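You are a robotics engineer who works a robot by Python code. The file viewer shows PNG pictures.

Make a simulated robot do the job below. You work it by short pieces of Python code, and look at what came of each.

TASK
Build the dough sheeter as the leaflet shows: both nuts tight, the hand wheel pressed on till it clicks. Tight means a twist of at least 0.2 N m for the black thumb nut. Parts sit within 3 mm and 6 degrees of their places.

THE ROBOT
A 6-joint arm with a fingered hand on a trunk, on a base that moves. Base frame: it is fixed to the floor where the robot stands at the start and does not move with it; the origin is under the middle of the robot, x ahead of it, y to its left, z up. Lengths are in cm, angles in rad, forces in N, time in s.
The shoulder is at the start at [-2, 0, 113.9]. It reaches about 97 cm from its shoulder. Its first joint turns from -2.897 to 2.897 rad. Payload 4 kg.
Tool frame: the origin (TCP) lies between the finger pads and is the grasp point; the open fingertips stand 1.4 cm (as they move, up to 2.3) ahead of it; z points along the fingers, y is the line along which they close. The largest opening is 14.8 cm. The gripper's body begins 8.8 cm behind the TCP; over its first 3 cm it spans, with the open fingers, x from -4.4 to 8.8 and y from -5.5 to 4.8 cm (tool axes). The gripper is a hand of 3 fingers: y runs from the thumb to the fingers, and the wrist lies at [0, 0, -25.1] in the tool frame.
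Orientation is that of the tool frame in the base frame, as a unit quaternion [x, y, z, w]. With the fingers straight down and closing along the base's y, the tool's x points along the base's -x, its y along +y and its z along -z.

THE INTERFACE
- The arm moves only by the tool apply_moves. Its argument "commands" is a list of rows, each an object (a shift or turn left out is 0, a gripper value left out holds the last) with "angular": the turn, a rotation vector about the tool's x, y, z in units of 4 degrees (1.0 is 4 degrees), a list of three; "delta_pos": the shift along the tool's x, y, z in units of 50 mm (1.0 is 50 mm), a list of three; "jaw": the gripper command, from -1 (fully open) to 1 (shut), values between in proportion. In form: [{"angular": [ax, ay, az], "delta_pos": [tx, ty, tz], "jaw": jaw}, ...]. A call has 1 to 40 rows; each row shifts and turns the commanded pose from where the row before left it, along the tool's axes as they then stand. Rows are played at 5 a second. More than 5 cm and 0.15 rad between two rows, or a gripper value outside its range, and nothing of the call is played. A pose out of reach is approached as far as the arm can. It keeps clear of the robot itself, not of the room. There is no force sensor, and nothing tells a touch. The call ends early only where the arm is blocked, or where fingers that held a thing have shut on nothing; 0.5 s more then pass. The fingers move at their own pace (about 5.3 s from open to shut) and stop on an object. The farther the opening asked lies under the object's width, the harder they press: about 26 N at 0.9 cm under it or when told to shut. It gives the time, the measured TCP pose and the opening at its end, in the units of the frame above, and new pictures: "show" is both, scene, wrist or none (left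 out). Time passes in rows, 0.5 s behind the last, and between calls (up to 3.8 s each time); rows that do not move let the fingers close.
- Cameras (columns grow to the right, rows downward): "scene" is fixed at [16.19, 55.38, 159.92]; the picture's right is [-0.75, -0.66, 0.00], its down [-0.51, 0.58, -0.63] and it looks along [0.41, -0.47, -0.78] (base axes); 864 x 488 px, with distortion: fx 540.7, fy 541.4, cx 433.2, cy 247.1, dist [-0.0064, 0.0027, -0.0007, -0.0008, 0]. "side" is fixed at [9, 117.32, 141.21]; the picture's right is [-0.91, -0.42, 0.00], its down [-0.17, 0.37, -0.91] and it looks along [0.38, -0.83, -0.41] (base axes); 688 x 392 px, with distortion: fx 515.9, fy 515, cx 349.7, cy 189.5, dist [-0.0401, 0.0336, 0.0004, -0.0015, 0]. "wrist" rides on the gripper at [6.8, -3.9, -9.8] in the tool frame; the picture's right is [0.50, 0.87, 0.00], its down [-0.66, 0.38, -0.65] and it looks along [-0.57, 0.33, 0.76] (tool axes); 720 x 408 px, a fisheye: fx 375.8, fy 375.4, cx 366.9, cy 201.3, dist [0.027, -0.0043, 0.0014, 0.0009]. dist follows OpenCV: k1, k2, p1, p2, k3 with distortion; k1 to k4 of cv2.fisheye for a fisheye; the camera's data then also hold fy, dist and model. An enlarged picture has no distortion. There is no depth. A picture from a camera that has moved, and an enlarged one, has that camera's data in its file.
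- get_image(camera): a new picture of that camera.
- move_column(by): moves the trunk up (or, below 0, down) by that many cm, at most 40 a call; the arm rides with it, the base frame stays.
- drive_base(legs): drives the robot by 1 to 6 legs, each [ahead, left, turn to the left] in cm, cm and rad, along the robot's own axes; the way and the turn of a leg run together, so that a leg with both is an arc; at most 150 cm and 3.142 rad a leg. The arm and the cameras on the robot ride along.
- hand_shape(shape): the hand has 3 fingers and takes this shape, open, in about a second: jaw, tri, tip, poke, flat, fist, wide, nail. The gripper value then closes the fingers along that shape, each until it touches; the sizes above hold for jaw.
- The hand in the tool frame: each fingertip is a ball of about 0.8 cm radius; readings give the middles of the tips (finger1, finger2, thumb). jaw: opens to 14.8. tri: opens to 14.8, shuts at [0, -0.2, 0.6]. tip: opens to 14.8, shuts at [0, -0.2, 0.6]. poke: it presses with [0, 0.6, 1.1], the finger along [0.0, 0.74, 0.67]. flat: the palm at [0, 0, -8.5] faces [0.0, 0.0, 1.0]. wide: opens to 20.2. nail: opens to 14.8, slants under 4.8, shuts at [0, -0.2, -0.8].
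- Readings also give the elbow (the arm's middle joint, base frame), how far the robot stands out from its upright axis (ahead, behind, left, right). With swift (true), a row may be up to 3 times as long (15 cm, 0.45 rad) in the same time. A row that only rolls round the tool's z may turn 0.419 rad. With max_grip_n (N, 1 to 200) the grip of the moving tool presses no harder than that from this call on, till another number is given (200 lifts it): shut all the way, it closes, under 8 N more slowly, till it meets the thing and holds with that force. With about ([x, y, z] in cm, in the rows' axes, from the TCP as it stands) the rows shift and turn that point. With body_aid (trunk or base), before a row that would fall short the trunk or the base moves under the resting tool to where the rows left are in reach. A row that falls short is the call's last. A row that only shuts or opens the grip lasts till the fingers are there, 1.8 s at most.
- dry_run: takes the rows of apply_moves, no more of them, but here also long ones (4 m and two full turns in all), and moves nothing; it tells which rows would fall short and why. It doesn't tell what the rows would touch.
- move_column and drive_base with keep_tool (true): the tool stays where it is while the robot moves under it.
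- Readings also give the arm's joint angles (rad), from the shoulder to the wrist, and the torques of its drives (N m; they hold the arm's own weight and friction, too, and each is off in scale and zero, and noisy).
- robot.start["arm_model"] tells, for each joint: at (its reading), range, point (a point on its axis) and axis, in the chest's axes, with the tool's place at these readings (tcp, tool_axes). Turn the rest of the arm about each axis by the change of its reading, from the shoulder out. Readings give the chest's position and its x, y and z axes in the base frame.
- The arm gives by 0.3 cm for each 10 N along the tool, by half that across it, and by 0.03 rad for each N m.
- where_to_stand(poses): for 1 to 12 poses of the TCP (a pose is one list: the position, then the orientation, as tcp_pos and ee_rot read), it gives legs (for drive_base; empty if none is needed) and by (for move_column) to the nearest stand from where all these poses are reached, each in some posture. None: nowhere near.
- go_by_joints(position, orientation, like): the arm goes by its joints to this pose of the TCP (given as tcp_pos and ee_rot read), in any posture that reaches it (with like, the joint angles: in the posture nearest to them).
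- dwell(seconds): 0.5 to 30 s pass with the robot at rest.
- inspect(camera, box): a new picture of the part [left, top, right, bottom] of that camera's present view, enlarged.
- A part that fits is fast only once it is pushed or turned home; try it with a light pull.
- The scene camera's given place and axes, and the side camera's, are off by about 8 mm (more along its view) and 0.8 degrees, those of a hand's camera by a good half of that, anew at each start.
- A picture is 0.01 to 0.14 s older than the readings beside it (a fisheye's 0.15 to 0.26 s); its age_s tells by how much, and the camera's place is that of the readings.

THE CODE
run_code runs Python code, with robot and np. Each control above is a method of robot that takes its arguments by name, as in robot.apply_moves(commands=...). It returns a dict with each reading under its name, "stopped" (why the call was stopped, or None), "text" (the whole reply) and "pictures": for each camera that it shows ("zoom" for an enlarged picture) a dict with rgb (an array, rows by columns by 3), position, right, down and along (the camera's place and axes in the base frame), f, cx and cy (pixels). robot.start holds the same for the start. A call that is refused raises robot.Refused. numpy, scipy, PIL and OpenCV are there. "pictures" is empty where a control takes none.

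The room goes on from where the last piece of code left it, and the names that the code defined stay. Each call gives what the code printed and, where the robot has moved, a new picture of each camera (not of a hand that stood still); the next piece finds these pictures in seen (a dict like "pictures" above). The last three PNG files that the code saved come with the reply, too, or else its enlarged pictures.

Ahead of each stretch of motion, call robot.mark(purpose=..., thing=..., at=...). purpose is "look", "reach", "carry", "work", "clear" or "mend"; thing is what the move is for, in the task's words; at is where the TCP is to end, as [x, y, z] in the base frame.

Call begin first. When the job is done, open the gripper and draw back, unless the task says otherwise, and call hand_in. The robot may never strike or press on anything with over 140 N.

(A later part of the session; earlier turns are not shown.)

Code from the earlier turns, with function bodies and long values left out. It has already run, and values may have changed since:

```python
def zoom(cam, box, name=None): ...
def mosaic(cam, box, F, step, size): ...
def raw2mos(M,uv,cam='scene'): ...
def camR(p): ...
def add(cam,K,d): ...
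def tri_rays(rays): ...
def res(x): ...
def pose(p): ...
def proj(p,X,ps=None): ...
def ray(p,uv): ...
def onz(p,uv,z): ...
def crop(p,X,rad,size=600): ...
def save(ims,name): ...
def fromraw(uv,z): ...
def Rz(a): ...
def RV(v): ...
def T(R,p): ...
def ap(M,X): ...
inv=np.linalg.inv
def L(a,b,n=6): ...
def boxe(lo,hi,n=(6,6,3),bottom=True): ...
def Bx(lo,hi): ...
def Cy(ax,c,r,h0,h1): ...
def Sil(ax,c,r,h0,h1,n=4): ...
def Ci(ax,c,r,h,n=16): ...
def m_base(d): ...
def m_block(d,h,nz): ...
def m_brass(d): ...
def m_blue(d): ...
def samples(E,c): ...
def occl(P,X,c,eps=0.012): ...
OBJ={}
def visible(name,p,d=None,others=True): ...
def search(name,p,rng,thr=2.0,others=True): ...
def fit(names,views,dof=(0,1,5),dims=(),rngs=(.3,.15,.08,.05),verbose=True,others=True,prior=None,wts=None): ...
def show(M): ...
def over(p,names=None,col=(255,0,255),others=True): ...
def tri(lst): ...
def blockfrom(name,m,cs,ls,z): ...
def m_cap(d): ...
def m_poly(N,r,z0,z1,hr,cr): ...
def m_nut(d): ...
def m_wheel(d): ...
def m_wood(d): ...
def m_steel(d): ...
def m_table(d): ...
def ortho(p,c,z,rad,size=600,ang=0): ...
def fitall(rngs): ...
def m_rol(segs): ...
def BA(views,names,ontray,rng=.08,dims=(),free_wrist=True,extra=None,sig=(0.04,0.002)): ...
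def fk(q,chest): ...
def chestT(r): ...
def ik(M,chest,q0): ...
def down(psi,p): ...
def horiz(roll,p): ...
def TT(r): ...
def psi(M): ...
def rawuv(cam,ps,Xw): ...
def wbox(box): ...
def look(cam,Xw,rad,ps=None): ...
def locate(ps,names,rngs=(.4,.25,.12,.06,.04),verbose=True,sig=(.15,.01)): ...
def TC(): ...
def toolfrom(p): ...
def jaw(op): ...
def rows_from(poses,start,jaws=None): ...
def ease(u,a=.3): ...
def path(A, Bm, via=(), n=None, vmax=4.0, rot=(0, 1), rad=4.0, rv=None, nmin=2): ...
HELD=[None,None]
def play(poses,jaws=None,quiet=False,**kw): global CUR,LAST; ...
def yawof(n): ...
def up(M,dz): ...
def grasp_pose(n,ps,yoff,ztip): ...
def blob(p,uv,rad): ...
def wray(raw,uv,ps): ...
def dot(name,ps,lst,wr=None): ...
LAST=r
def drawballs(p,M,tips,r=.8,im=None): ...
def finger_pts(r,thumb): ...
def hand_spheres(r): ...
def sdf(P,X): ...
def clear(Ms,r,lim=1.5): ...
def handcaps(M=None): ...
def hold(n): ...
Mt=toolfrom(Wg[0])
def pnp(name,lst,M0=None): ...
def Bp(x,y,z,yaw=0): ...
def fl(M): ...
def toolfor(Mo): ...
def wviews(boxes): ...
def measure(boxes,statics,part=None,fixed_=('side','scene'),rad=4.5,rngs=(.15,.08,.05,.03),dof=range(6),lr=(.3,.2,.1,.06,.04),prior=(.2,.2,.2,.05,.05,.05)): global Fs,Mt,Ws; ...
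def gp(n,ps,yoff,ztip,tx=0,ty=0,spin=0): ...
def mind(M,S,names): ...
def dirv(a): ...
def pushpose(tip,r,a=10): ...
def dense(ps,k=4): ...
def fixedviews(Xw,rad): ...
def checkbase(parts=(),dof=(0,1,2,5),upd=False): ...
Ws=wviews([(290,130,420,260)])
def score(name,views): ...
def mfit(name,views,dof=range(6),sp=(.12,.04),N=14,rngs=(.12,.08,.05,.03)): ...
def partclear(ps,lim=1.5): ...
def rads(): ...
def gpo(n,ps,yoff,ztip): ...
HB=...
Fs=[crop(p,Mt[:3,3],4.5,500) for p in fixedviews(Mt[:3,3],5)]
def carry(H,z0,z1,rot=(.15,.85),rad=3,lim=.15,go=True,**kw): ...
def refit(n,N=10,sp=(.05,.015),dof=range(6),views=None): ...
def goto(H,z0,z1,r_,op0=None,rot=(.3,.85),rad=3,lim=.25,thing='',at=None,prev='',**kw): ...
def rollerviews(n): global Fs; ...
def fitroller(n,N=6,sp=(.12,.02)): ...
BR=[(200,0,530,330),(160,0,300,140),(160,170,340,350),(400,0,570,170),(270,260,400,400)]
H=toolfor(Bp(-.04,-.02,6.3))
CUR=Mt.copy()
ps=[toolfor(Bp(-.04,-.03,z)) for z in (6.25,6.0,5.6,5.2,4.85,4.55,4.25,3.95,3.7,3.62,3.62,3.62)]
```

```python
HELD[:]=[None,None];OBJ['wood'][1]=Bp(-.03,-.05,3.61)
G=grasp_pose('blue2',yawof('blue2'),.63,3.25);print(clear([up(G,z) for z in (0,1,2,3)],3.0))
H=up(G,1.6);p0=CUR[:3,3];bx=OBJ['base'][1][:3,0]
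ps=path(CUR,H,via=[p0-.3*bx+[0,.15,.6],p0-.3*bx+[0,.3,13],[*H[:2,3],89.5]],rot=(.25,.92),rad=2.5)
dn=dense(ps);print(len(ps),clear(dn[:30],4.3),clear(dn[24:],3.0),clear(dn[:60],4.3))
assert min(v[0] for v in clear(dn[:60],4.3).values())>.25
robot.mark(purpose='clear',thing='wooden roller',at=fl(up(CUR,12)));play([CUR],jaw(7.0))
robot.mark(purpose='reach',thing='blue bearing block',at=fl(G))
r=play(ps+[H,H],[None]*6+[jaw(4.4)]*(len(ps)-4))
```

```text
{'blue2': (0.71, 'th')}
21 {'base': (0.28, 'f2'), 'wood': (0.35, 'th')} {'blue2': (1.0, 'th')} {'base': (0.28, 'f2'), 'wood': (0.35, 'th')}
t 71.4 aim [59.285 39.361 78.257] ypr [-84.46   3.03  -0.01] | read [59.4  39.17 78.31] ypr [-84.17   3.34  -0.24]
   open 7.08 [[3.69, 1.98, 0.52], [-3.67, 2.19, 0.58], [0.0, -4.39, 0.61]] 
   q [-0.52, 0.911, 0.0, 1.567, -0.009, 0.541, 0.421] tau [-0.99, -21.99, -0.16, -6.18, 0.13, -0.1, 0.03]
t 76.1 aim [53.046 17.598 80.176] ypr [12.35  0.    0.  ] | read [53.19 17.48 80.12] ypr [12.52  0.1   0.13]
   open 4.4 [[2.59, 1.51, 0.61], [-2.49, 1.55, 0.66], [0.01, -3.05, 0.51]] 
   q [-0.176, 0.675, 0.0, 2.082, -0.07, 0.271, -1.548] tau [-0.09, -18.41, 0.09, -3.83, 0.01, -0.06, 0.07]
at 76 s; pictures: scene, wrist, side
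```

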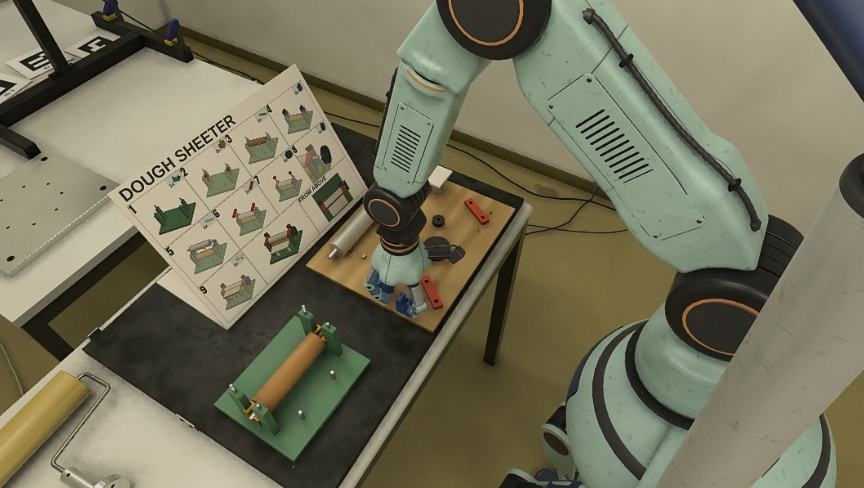

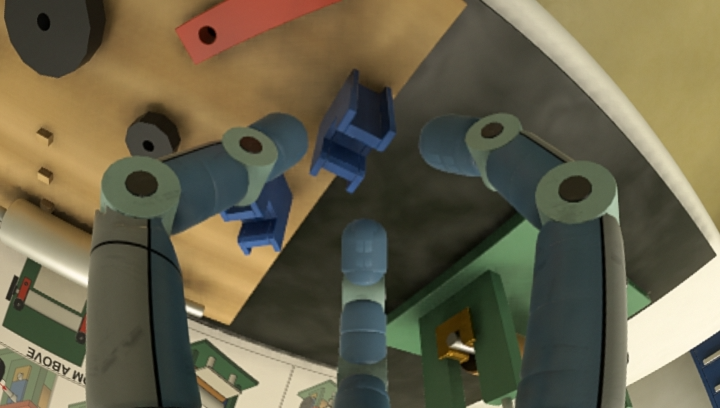

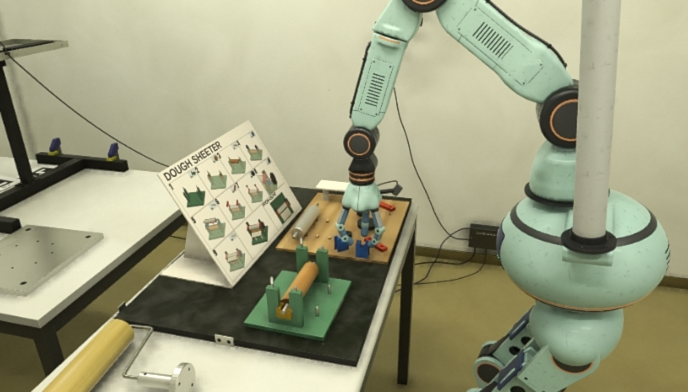

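```python
vs=checkbase(['brass1','brass2','wood'])
BU=[(285,60,425,200),(0,0,130,130),(165,0,345,120),(200,160,310,270),(390,250,540,400)]
measure(BU,['blue2','blue1','wheel','cap1','base'])
CUR=Mt.copy();ps=path(CUR,G,via=[G[:3,3]+[0,0,.9]],n=3)
r=play(ps+[G,G])
measure(BU,['blue2','blue1','wheel','cap1','base'])
e=inv(G)@Mt;print(show(e));assert abs(e[0,3])<.07 and abs(np.degrees(np.arctan2(e[1,0],e[0,0])))<.8 and abs(e[2,3])<.12
CUR=Mt.copy();r=play([CUR,CUR],1,max_grip_n=15)
def aftergrip(n,boxes,statics,guess,N=10,sp=(.12,.04)):
    global Fs,CUR
    measure(boxes,statics);OBJ[n][1]=Mt@guess
    Fs=[crop(p,OBJ[n][1][:3,3],4.5,500) for p in fixedviews(OBJ[n][1][:3,3],5)]
    for p in Fs: p['caps']=handcaps(Mt)+[(ap(Mt,[0,0,-12]),ap(Mt,[0,0,-26]),4.8),(ap(Mt,[4,-2.3,-11]),ap(Mt,[7.6,-4.4,-11]),1.8)]
    mfit(n,Ws[:1]+Fs,N=N,sp=sp);print(ap(inv(OBJ[n][1])@Mt,LAST['fingertips']))
    CUR=Mt.copy();HELD[:]=[n,inv(Mt)@OBJ[n][1]];save([over(p) for p in Ws[:1]+Fs],'a.png')
aftergrip('blue2',[(285,75,445,235)]+BU[1:],['blue1','wheel','cap1','base'],HB@T(Rz(np.pi),[0,0,-1.5]))
```

```text
base [57.753 39.636 75.089] ypr [8.88 0.   0.  ] [('scene', 96, 0.009), ('side', 133, 0.009), ('scene', 113, 0.007), ('side', 148, 0.01)]
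base moved [ 0.008 -0.01   0.   ] ypr [0.01 0.   0.  ]
brass1 [58.966 31.71  77.022] ypr [-171.13    0.      0.  ] [('scene', 32, 0.007), ('side', 13, 0.027), ('side', 4, 0.055)]
   brass1 in base [-0.025 -8.019  1.933] ypr [179.98   0.     0.  ]
brass2 [56.468 47.505 77.048] ypr [-171.54    0.      0.  ] [('scene', 57, 0.009), ('side', 59, 0.009)]
   brass2 in base [-0.054  7.972  1.959] ypr [179.57   0.     0.  ]
wood [57.667 39.647 78.79 ] ypr [9.1 0.  0. ] [('scene', 34, 0.003), ('side', 27, 0.001), ('scene', 50, 0.004), ('side', 58, 0.004)]
   wood in base [-0.084  0.024  3.701] ypr [0.21 0.   0.  ]
locate dt [ 0.09  -0.076 -0.077] dr [-0.016  0.133  0.191] [('blue2', 98, 0.005), ('wheel', 79, 0.006), ('blue2', 21, 0.009), ('cap1', 66, 0.012), ('blue1', 52, 0.004), ('base', 46, 0.006)]
tool [53.095 17.539 80.083] ypr [12.54  0.13  0.01] minus aim [ 0.05  -0.059 -0.093]
t 77.2 aim [53.046 17.598 78.576] ypr [12.35  0.    0.  ] | read [53.2  17.44 78.62] ypr [12.52  0.1   0.13]
   open 4.4 [[2.59, 1.51, 0.61], [-2.49, 1.55, 0.66], [0.01, -3.05, 0.51]] 
   q [-0.173, 0.714, 0.0, 2.068, -0.075, 0.246, -1.543] tau [0.01, -18.76, 0.06, -3.57, 0.05, -0.11, 0.07]
locate dt [ 0.159 -0.091  0.062] dr [-0.043  0.182  0.096] [('blue2', 84, 0.006), ('wheel', 66, 0.004), ('blue2', 12, 0.007), ('cap1', 68, 0.01), ('blue2', 3, 0.005), ('blue1', 62, 0.004), ('base', 34, 0.005)]
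tool [53.165 17.509 78.615] ypr [12.44  0.19 -0.  ] minus aim [ 0.119 -0.088  0.039]
[-0.098 -0.112 -0.039] ypr [-0.1   0.19  0.  ]
Traceback (most recent call last):
  File "code63", line 8, in <module>
    e=inv(G)@Mt;print(show(e));assert abs(e[0,3])<.07 and abs(np.degrees(np.arctan2(e[1,0],e[0,0])))<.8 and abs(e[2,3])<.12
                                      ^^^^^^^^^^^^^^^^^^^^^^^^^^^^^^^^^^^^^^^^^^^^^^^^^^^^^^^^^^^^^^^^^^^^^^^^^^^^^^^^^^^^^
AssertionError
at 77 s; pictures: scene, wrist, side, a.png
```

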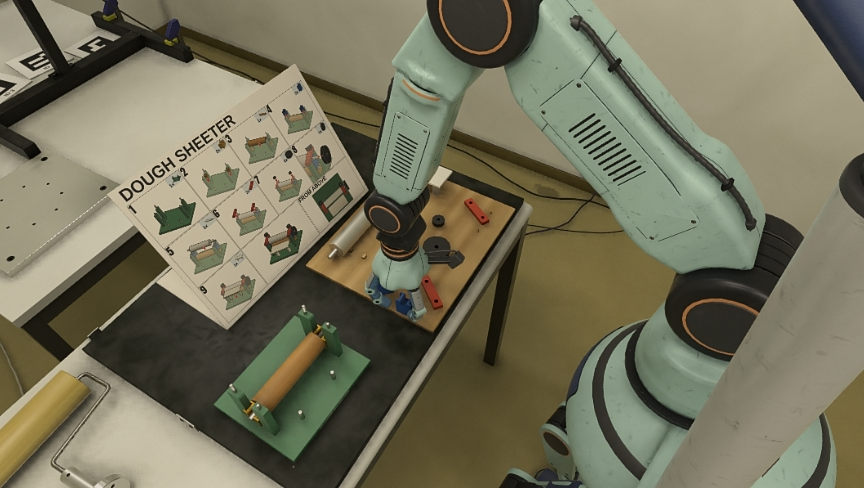

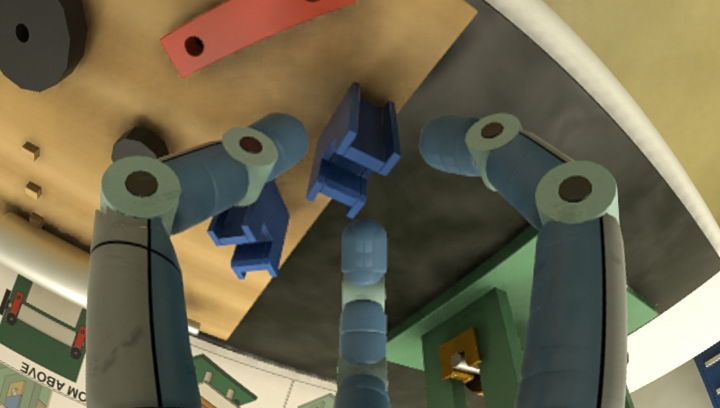

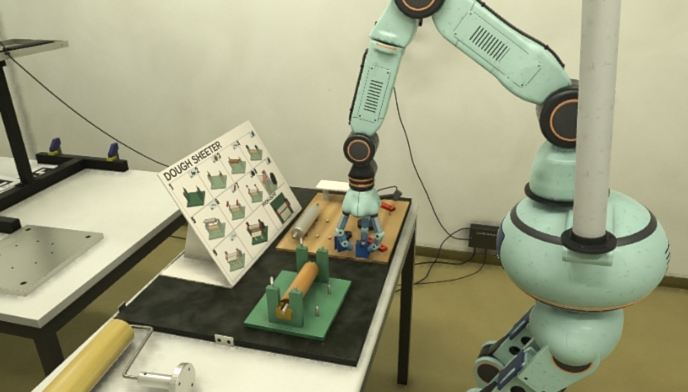

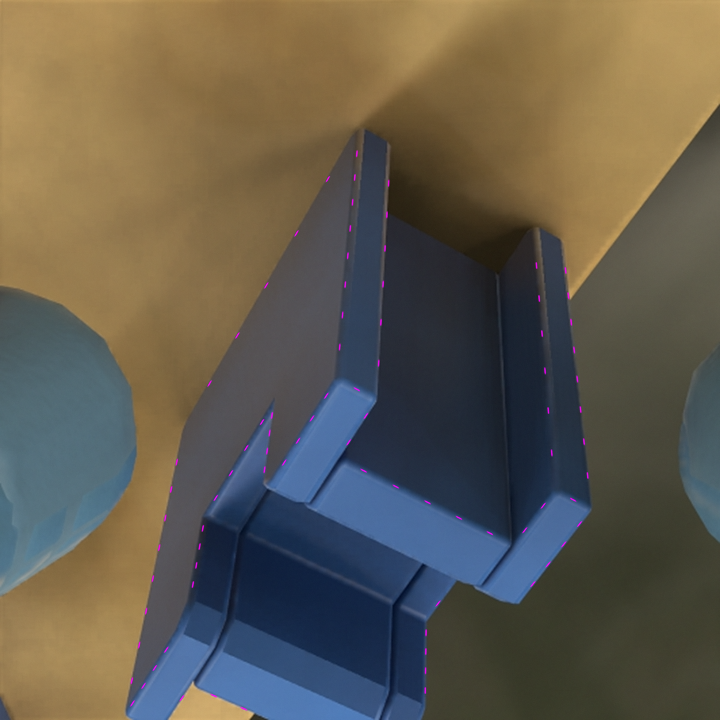

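```python
CUR=Mt.copy();r=play([G,G,G],[None,1,1],max_grip_n=15)
def aftergrip(n,boxes,statics,guess,N=10,sp=(.12,.04)):
    global Fs,CUR
    measure(boxes,statics);OBJ[n][1]=Mt@guess
    Fs=[crop(p,OBJ[n][1][:3,3],4.5,500) for p in fixedviews(OBJ[n][1][:3,3],5)]
    for p in Fs: p['caps']=handcaps(Mt)+[(ap(Mt,[0,0,-12]),ap(Mt,[0,0,-26]),4.8),(ap(Mt,[4,-2.3,-11]),ap(Mt,[7.6,-4.4,-11]),1.8)]
    mfit(n,Ws[:1]+Fs,N=N,sp=sp);print(ap(inv(OBJ[n][1])@Mt,LAST['fingertips']))
    CUR=Mt.copy();HELD[:]=[n,inv(Mt)@OBJ[n][1]];save([over(p) for p in Ws[:1]+Fs],'a.png')
aftergrip('blue2',[(285,75,445,235)]+BU[1:],['blue1','wheel','cap1','base'],HB@T(Rz(np.pi),[0,0,-1.5]))
```

```text
t 79.3 aim [53.046 17.598 78.576] ypr [12.35  0.    0.  ] | read [53.04 17.49 78.71] ypr [12.17 -0.15  0.33]
   open 2.02 [[1.05, 1.11, 0.39], [-0.61, 0.59, 0.13], [0.02, -1.71, 0.56]] 
   q [-0.176, 0.712, 0.0, 2.079, -0.068, 0.234, -1.541] tau [-0.02, -18.62, 0.06, -3.82, 0.07, -0.05, 0.04]
locate dt [-0.082  0.047 -0.001] dr [ 0.161 -0.081 -0.249] [('wheel', 67, 0.004), ('cap1', 69, 0.015), ('blue1', 34, 0.004), ('base', 23, 0.005)]
tool [53.    17.646 78.598] ypr [12.1  -0.11  0.14] minus aim [-0.046  0.048  0.022]
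scores [0.31 0.29 0.27 0.26 0.26 0.25]
blue2 [53.105 17.423 75.098] ypr [17.95 -1.02 12.37] [('wrist', 22, 0.006), ('scene', 17, 0.048), ('side', 32, 0.021)]
[[-0.906  2.093  2.743]
 [ 0.696  1.472  3.118]
 [-0.172 -0.79   3.183]]
at 79 s; pictures: scene, wrist, side, a.png
```

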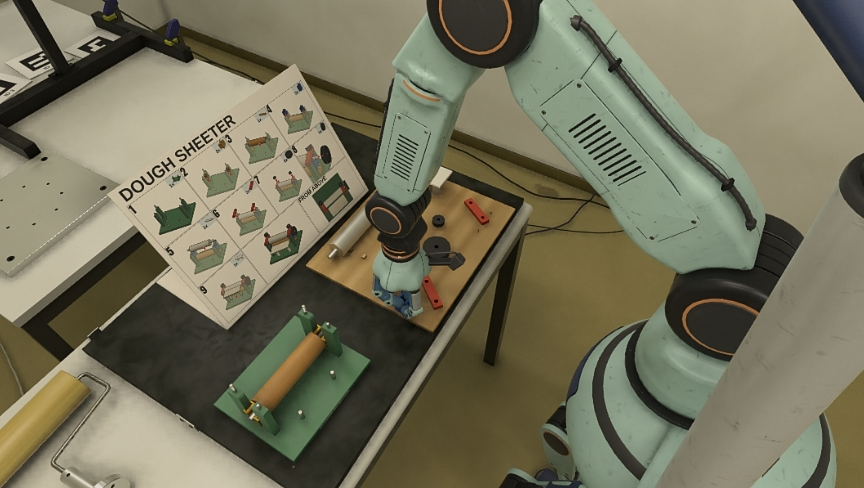

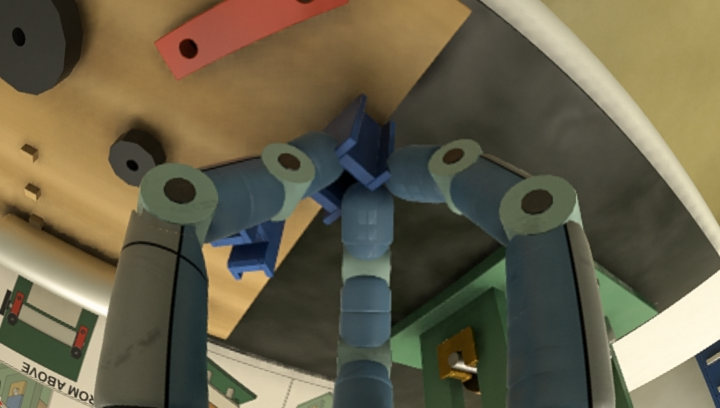

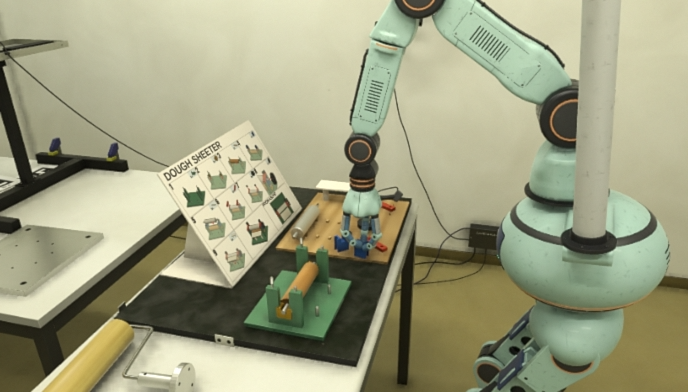

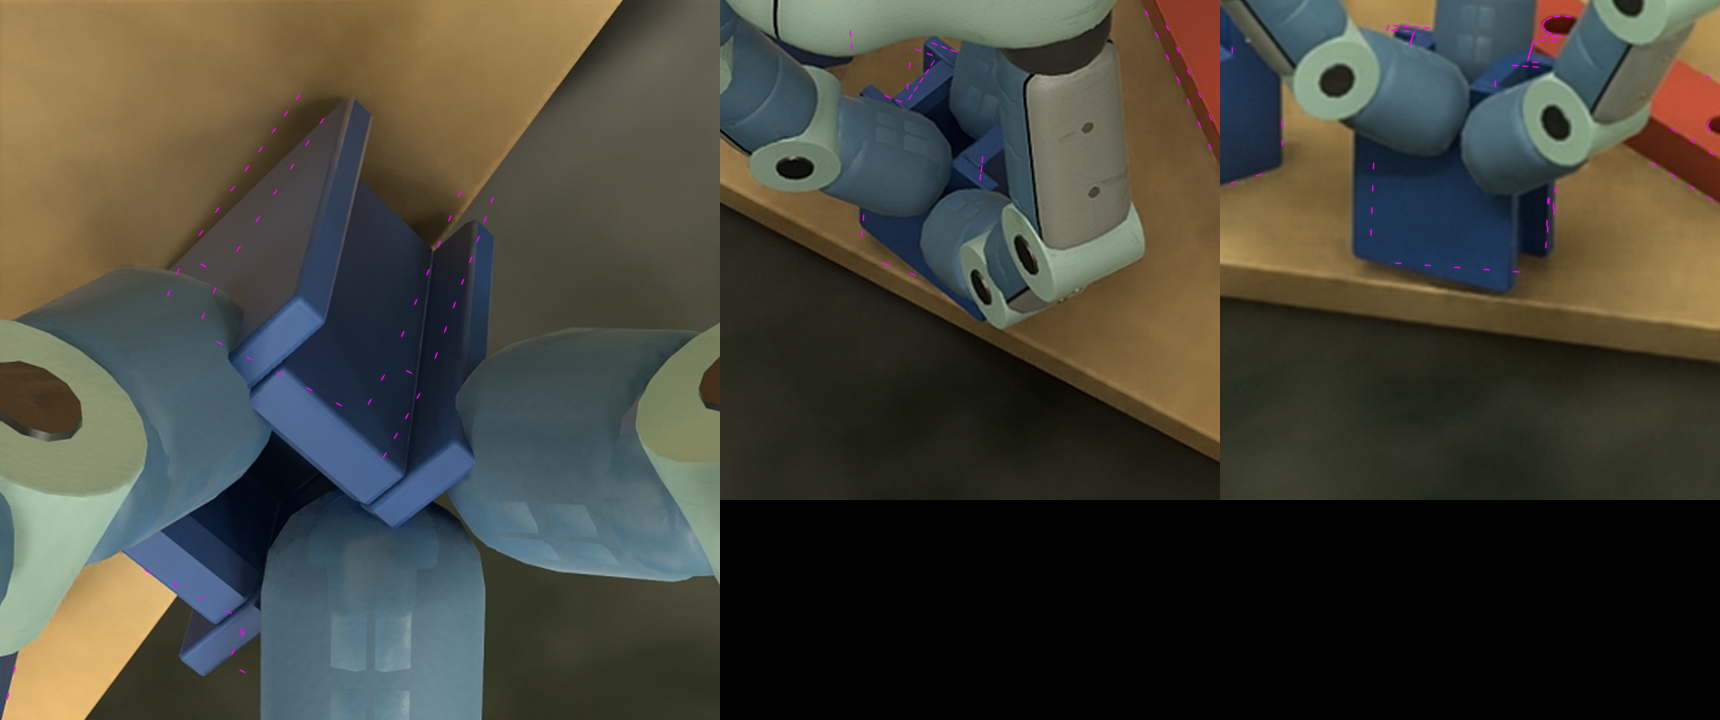

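```python
pnp('blue2',[(Ws[0],[-1.58,-.93,3.86],(297,294)),(Ws[0],[-1.58,.93,3.86],(476,462)),(Ws[0],[-1.58,-.93,0],(351,97)),(Ws[0],[-1.58,.93,0],(494,238)),(Ws[0],[1.58,.93,3.86],(203,677))])
mfit('blue2',Ws[:1]+Fs,N=4,sp=(.04,.01),rngs=(.08,.05,.03));print(ap(inv(OBJ['blue2'][1])@Mt,LAST['fingertips']))
HELD[1]=inv(Mt)@OBJ['blue2'][1];save([over(p) for p in Ws[:1]+Fs],'a.png')
```

```text
[-1.4  0.9  2.2 -0.6  0.2  0.2 -0.2  0.4 -0.7 -0.8]
scores [0.79 0.79 0.79 0.79]
blue2 [53.353 17.28  74.868] ypr [-1.81  1.2   5.2 ] [('wrist', 53, 0.007), ('scene', 25, 0.004), ('side', 38, 0.006)]
[[-1.72   1.476  3.185]
 [ 0.01   1.397  3.492]
 [-0.039 -1.015  3.272]]
at 79 s; pictures: a.png
```

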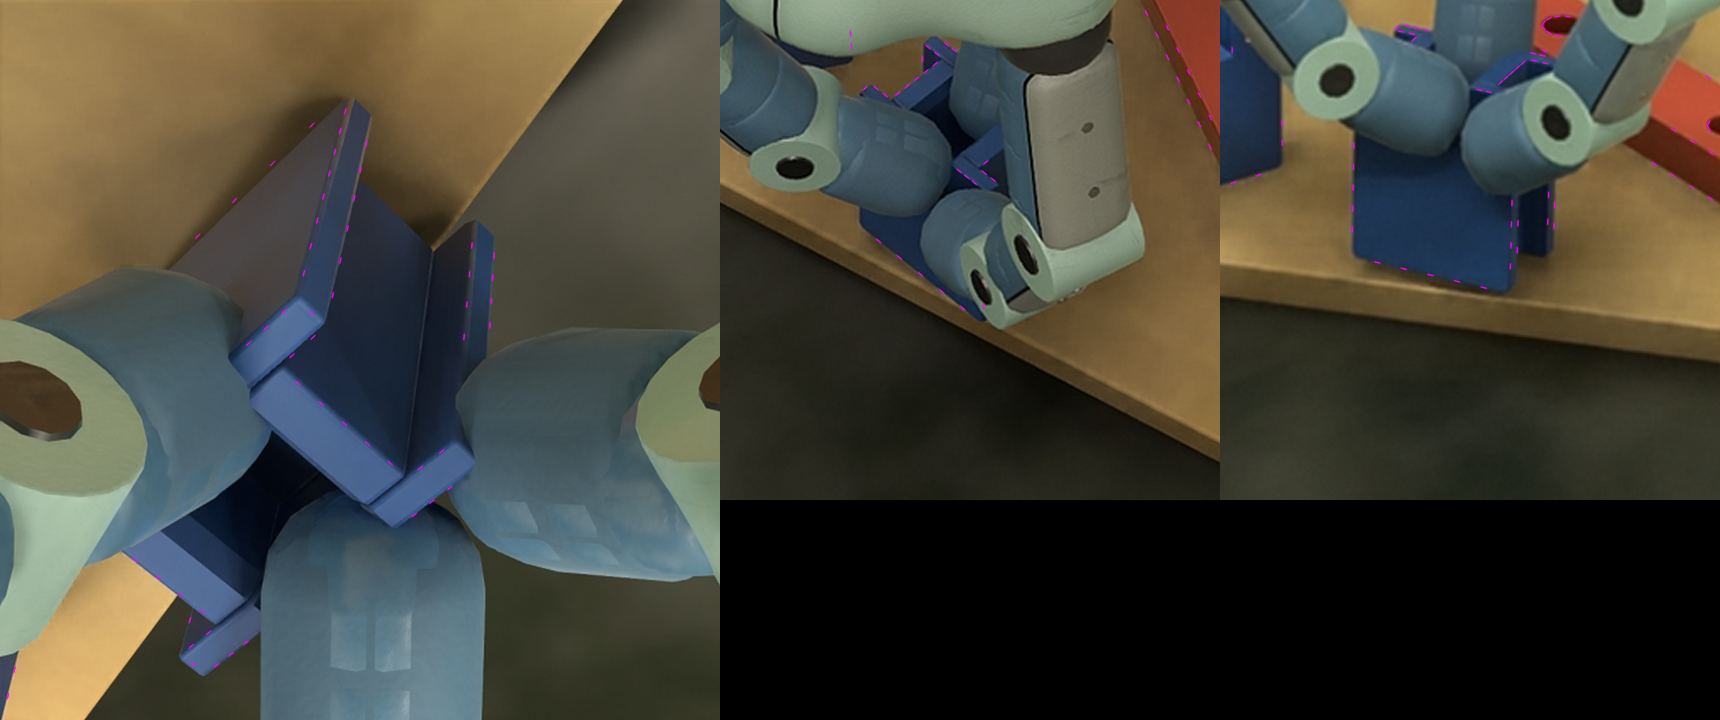

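```python
H=toolfor(Bp(0,-8,8.3+.45));E=toolfor(Bp(0,-8,4.26));print(psi(H),clear([E,up(E,1),up(E,2)],rads()),clear([up(E,z) for z in range(5)],3.0))
robot.mark(purpose='carry',thing='blue bearing block',at=fl(E))
r=carry(H,90.5,91.5,rot=(.2,.8),rad=2,vmax=3.5)
BX=[(285,75,445,235),(340,0,470,130),(450,0,650,170),(540,150,720,330),(0,0,160,160)]
measure(BX,['base','wood','steel'],'blue2');save([over(p) for p in Ws[1:4]],'b.png')
```

```text
[58.433 32.355 87.514] ypr [22.85 -0.02 -5.2 ] {'base': (-0.35, 'f1'), 'wood': (0.99, 'f2')} {'base': (0.05, 'f1'), 'wood': (1.31, 'f2')}
13 hand {} part {'base': (0.58, 47, 48)}
t 82.4 aim [58.433 32.355 87.514] ypr [22.85 -0.02 -5.2 ] | read [58.56 32.22 87.57] ypr [22.51 -0.14 -5.17]
   open 1.49 [[0.75, 0.86, 0.31], [-0.38, 0.34, 0.07], [0.01, -1.53, 0.57]] 
   q [-0.492, 0.658, 0.0, 1.756, -0.244, 0.646, -1.279] tau [-0.99, -19.98, 0.2, -5.9, -0.03, -0.09, 0.08]
locate dt [-0.111  0.033  0.067] dr [-0.156 -0.011 -0.262] [('base', 34, 0.012), ('wood', 13, 0.006), ('base', 56, 0.008), ('wood', 22, 0.012), ('base', 34, 0.005), ('base', 14, 0.006), ('steel', 82, 0.013)]
tool [58.349 32.336 87.568] ypr [22.58  0.03 -5.35] minus aim [-0.085 -0.019  0.054]
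blue2 [58.743 31.949 83.832] ypr [13.67  0.29  4.84] [('wrist', 48, 0.008), ('wrist', 18, 0.009), ('side', 30, 0.013), ('scene', 7, 0.014)]
in base frame [-0.199 -7.757  8.743] ypr [4.79 0.29 4.84]
slip [-0.11   0.26  -0.062] ypr [5.06 0.26 4.99]
at 82 s; pictures: scene, wrist, side, a.png
```

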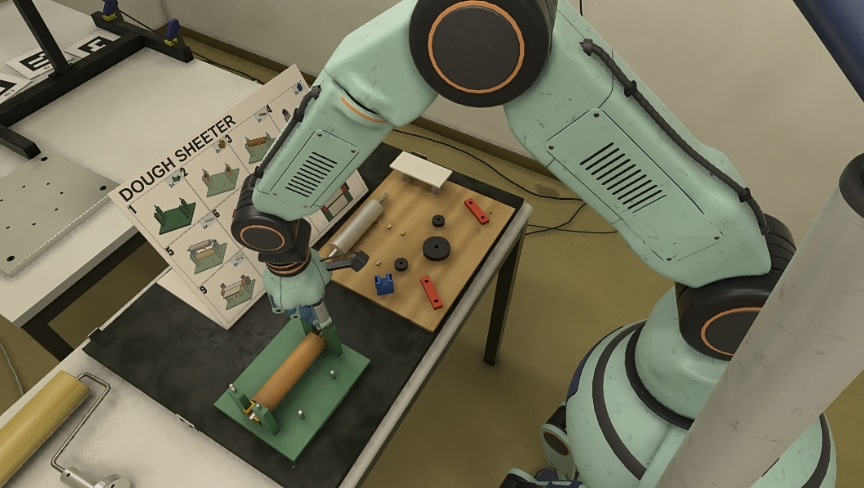

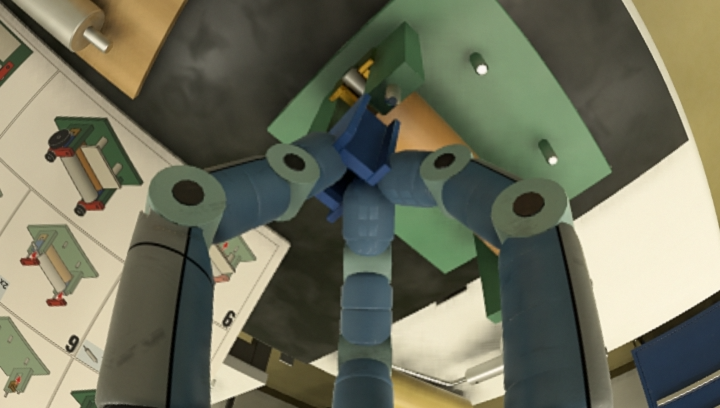

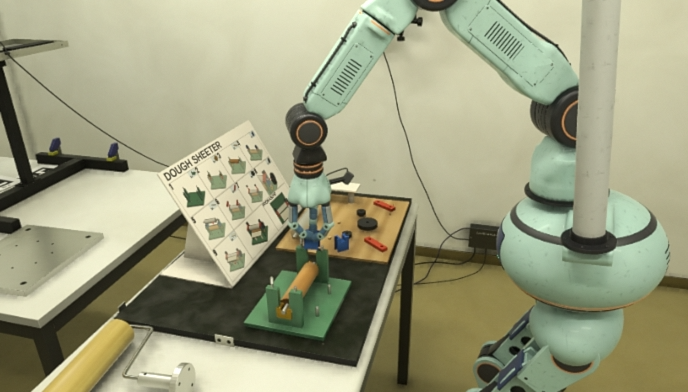

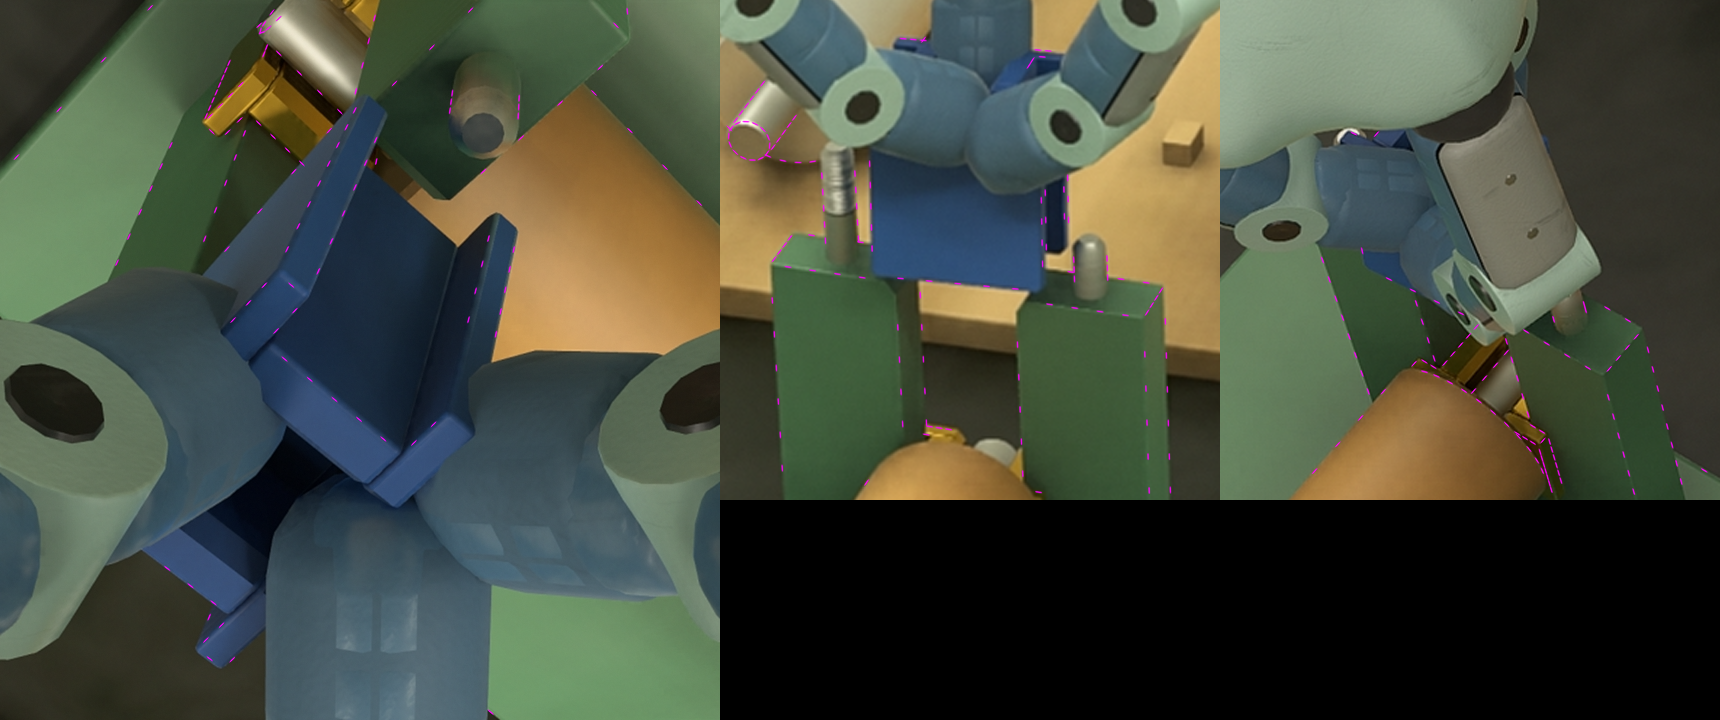

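```python
refit('blue2',N=4);print(ap(inv(OBJ['blue2'][1])@Mt,LAST['fingertips']))
CUR=Mt.copy();H=toolfor(Bp(0,-8,8.3+.16))
r=play(path(CUR,H,n=3)+[H,H])
measure(BX,['base','wood','steel'],'blue2',rngs=(.1,.05,.03))
```

```text
scores [0.75 0.75 0.75 0.74]
blue2 [58.757 31.96  83.823] ypr [13.52 -0.22  4.94] [('wrist', 48, 0.008), ('side', 30, 0.007), ('scene', 7, 0.006)]
in base [-0.184 -7.749  8.734] ypr [ 4.65 -0.22  4.94]
[[-1.168  1.445  3.248]
 [ 0.027  1.159  3.556]
 [-0.059 -0.807  3.401]]
t 83.5 aim [58.565 32.467 87.241] ypr [ 17.88   1.01 -10.19] | read [58.79 32.34 87.24] ypr [ 18.54   0.72 -10.11]
   open 1.49 [[0.75, 0.86, 0.31], [-0.38, 0.34, 0.07], [0.01, -1.53, 0.57]] 
   q [-0.529, 0.693, 0.0, 1.709, -0.353, 0.717, -1.093] tau [-1.11, -20.91, -0.18, -6.0, -0.08, -0.05, 0.0]
locate dt [ 0.048 -0.06  -0.04 ] dr [ 0.133 -0.326  0.496] [('base', 26, 0.006), ('wood', 15, 0.009), ('base', 53, 0.012), ('wood', 20, 0.017), ('base', 34, 0.007), ('wood', 3, 0.007), ('base', 45, 0.003), ('steel', 93, 0.016)]
tool [58.638 32.482 87.243] ypr [ 18.38   0.66 -10.16] minus aim [0.073 0.014 0.002]
blue2 [59.083 31.763 83.577] ypr [ 9.32 -0.56  0.09] [('wrist', 48, 0.009), ('wrist', 18, 0.01), ('side', 32, 0.005), ('scene', 17, 0.006)]
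in base frame [ 0.108 -7.994  8.488] ypr [ 0.45 -0.56  0.09]
slip [ 0.005 -0.005  0.025] ypr [-0.05 -0.21  0.01]
at 84 s; pictures: scene, wrist, side, a.png
```

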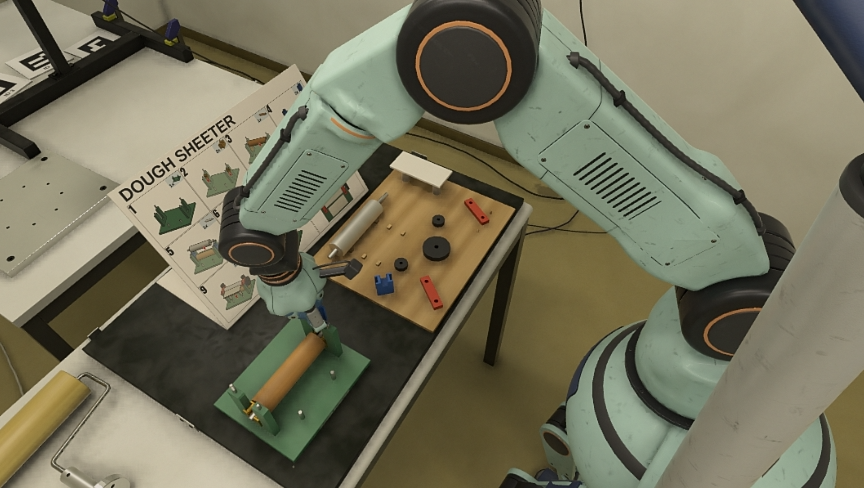

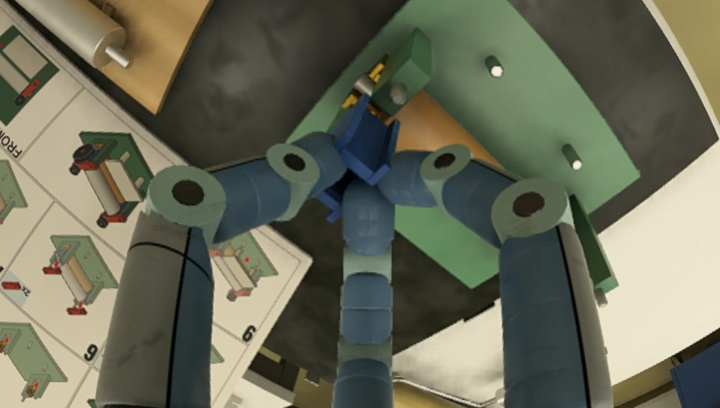

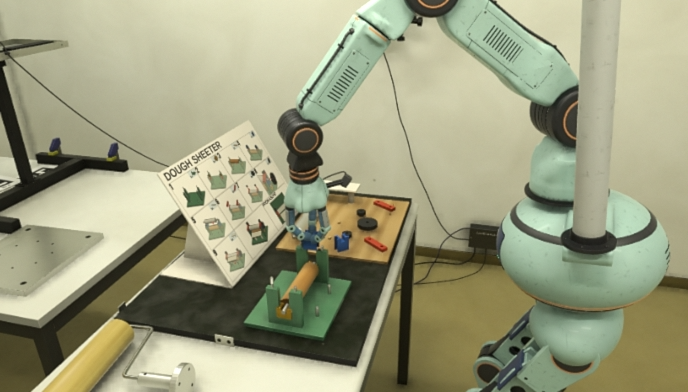

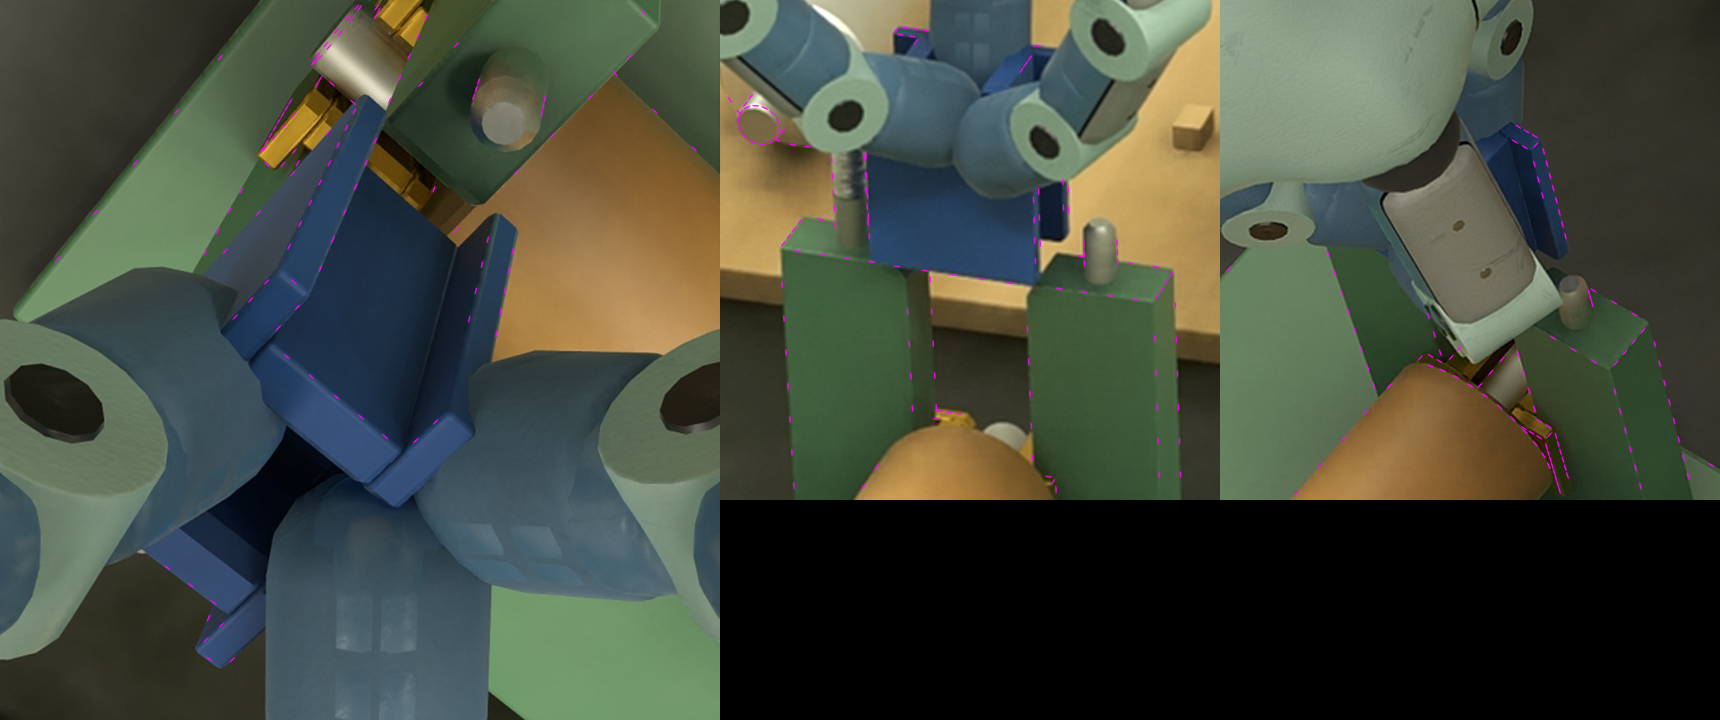

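```python
fit('wood',Ws[:2],(0,1,2),rngs=(.1,.05),prior=(.1,.1,.1,.05,.05,.05));print(show(inv(OBJ['base'][1])@OBJ['wood'][1]))
CUR=Mt.copy();bx=OBJ['base'][1][:3,0];by=OBJ['base'][1][:3,1]
def sh(M,x=0,y=0,z=0): return T(M[:3,:3],M[:3,3]+OBJ['base'][1][:3,:3]@[x,y,z])
r=play([sh(CUR,-x,0,-d) for x,d in [(.02,.12),(.05,.28),(.08,.5),(.09,.8),(.09,1.1),(.09,1.3),(.09,1.3)]])
measure(BX,['base','wood','steel'],'blue2',rngs=(.1,.05,.03))
Mb=inv(OBJ['base'][1])@OBJ['blue2'][1];z1=Mb[2,3]
assert z1<7.35 and score('blue2',Ws[:1])>.45
E=sh(CUR,-Mb[0,3],-8.01-Mb[1,3],-(8.48-1.3-4.27))
r=play(path(CUR,E,n=7)+[E,E])
measure(BX,['base','wood','steel'],'blue2',rngs=(.1,.05,.03))
```

```text
wood [57.679 39.613 78.799] ypr [9.1 0.  0. ] [('wrist', 15, 0.006), ('wrist', 22, 0.008)]
[-0.069 -0.021  3.71 ] ypr [0.22 0.   0.  ]
t 85.1 aim [58.549 32.468 85.943] ypr [ 18.38   0.66 -10.16] | read [58.67 32.32 85.94] ypr [ 18.54   0.7  -10.  ]
   open 1.49 [[0.75, 0.86, 0.31], [-0.38, 0.34, 0.07], [0.01, -1.53, 0.57]] 
   q [-0.527, 0.716, 0.0, 1.712, -0.363, 0.693, -1.08] tau [-0.68, -20.37, 0.04, -5.71, -0.09, 0.09, 0.05]
locate dt [-0.059 -0.08   0.12 ] dr [0.023 0.016 0.064] [('base', 37, 0.004), ('wood', 17, 0.012), ('base', 50, 0.007), ('wood', 18, 0.014), ('base', 34, 0.005), ('base', 46, 0.003), ('steel', 91, 0.014)]
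tool [58.482 32.399 86.063] ypr [ 18.44   0.67 -10.14] minus aim [-0.067 -0.069  0.12 ]
blue2 [58.938 31.701 82.321] ypr [ 9.58 -0.44  0.18] [('wrist', 43, 0.009), ('wrist', 17, 0.009), ('side', 31, 0.008), ('scene', 17, 0.008)]
in base frame [-0.046 -8.033  7.232] ypr [ 0.7  -0.44  0.18]
slip [ 0.012  0.017 -0.076] ypr [0.19 0.11 0.07]
t 87.2 aim [58.59  32.497 83.033] ypr [ 18.38   0.66 -10.16] | read [58.63 32.3  83.11] ypr [ 18.54   0.72 -10.11]
   open 1.54 [[0.72, 0.88, 0.3], [-0.32, 0.38, 0.03], [0.01, -1.53, 0.57]] 
   q [-0.525, 0.777, 0.0, 1.698, -0.386, 0.648, -1.054] tau [-0.93, -19.03, -0.03, -5.45, -0.01, 0.16, 0.05]
locate dt [-0.052 -0.081  0.054] dr [-0.015 -0.032  0.076] [('base', 37, 0.004), ('wood', 18, 0.031), ('base', 33, 0.006), ('wood', 12, 0.039), ('base', 31, 0.004), ('base', 50, 0.003), ('steel', 82, 0.011)]
tool [58.539 32.421 83.089] ypr [ 18.45   0.64 -10.19] minus aim [-0.051 -0.076  0.057]
blue2 [58.981 31.69  79.429] ypr [ 9.37 -0.23 -0.11] [('wrist', 37, 0.006), ('wrist', 16, 0.005), ('side', 24, 0.007), ('scene', 8, 0.004)]
in base frame [-0.005 -8.05   4.34 ] ypr [ 0.49 -0.23 -0.11]
slip [-0.021 -0.027  0.08 ] ypr [-0.22  0.24 -0.24]
at 87 s; pictures: scene, wrist, side, a.png
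```

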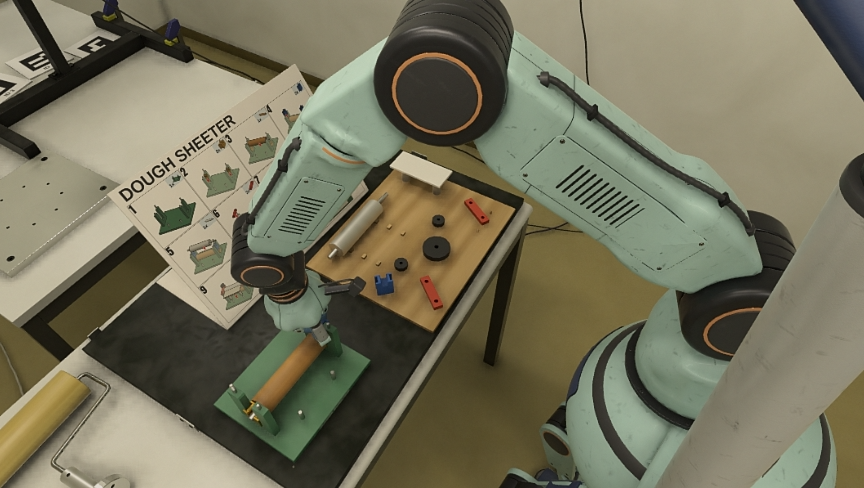

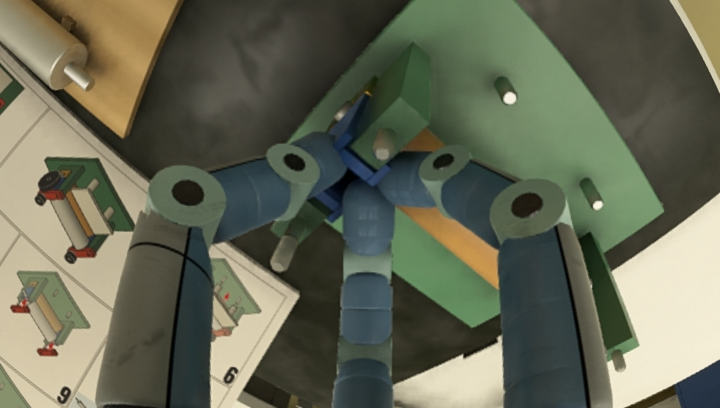

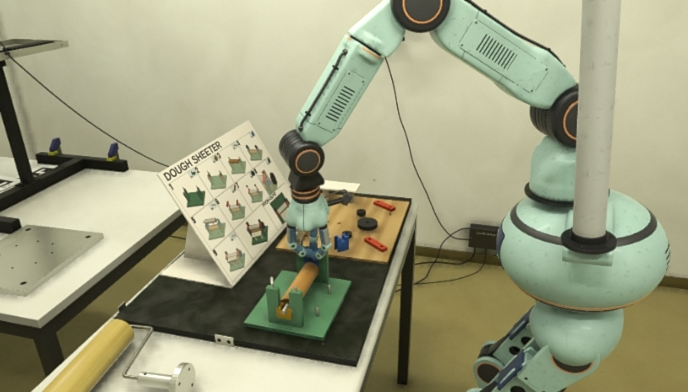

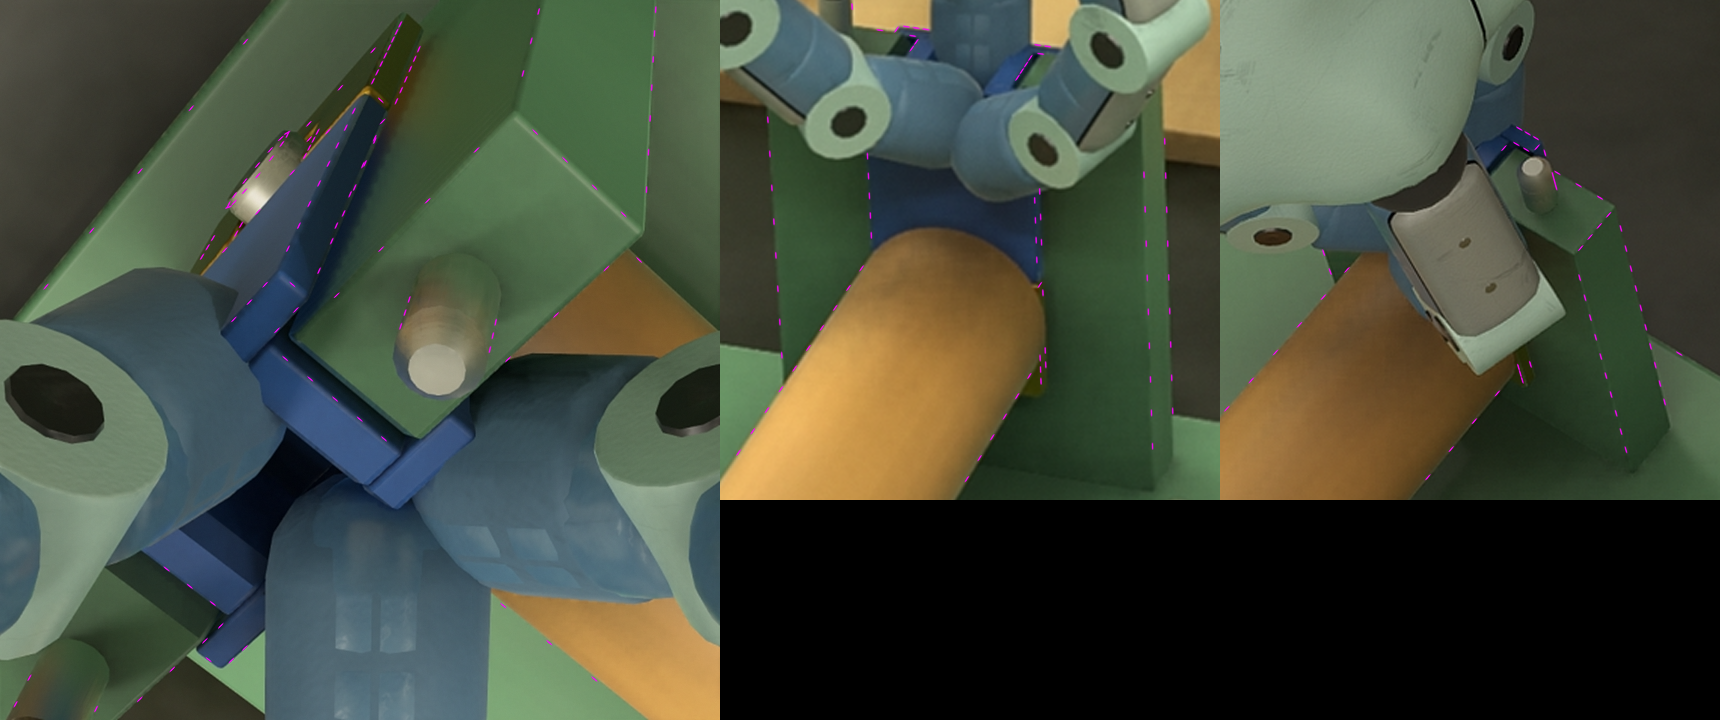

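```python
CUR=Mt.copy();HELD[:]=[None,None];OBJ['blue2'][1]=Bp(0,-8.03,4.3)
G=grasp_pose('blue1',yawof('blue1'),.63,3.25);print(clear([up(G,z) for z in (0,1,2,3)],3.0))
r=goto(up(G,1.5),89.5,87,3.0,op0=4.4,thing='second blue bearing block',at=G,prev='blue bearing block',rot=(.3,.9),rad=2)
```

```text
{'blue1': (0.71, 'th')}
10 {'base': (0.25, 'f1'), 'blue2': (0.54, 'th'), 'blue1': (0.95, 'th'), 'wood': (1.49, 'f2')}
Traceback (most recent call last):
  File "code69", line 4, in <module>
    r=goto(up(G,1.5),89.5,87,3.0,op0=4.4,thing='second blue bearing block',at=G,prev='blue bearing block',rot=(.3,.9),rad=2)
  File "code55", line 5, in goto
    c=clear(dense(ps),r_);print(len(ps),c);assert not c or min(v[0] for v in c.values())>lim
                                                  ^^^^^^^^^^^^^^^^^^^^^^^^^^^^^^^^^^^^^^^^^^
AssertionError
at 87 s; pictures: none, as the robot has not moved
```

```python
r=goto(up(G,1.5),90,87,3.0,op0=4.4,thing='second blue bearing block',at=G,prev='blue bearing block',rot=(.35,.9),rad=2,lim=.2,n=12)
```

```text
12 {'base': (0.25, 'f1'), 'blue2': (0.54, 'th'), 'blue1': (0.95, 'th'), 'wood': (1.45, 'f2')}
t 91.5 aim [58.744 16.65  80.076] ypr [54.28  0.    0.  ] | read [58.67 16.67 79.84] ypr [54.   -0.05  0.36]
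   open 4.45 [[2.66, 1.44, 0.54], [-2.61, 1.52, 0.62], [-0.07, -2.96, 0.62]] 
   q [-0.14, 0.744, 0.0, 1.892, -0.037, 0.391, -2.344] tau [-0.24, -19.9, 0.25, -4.85, 0.02, -0.11, 0.09]
at 92 s; pictures: scene, wrist, side
```

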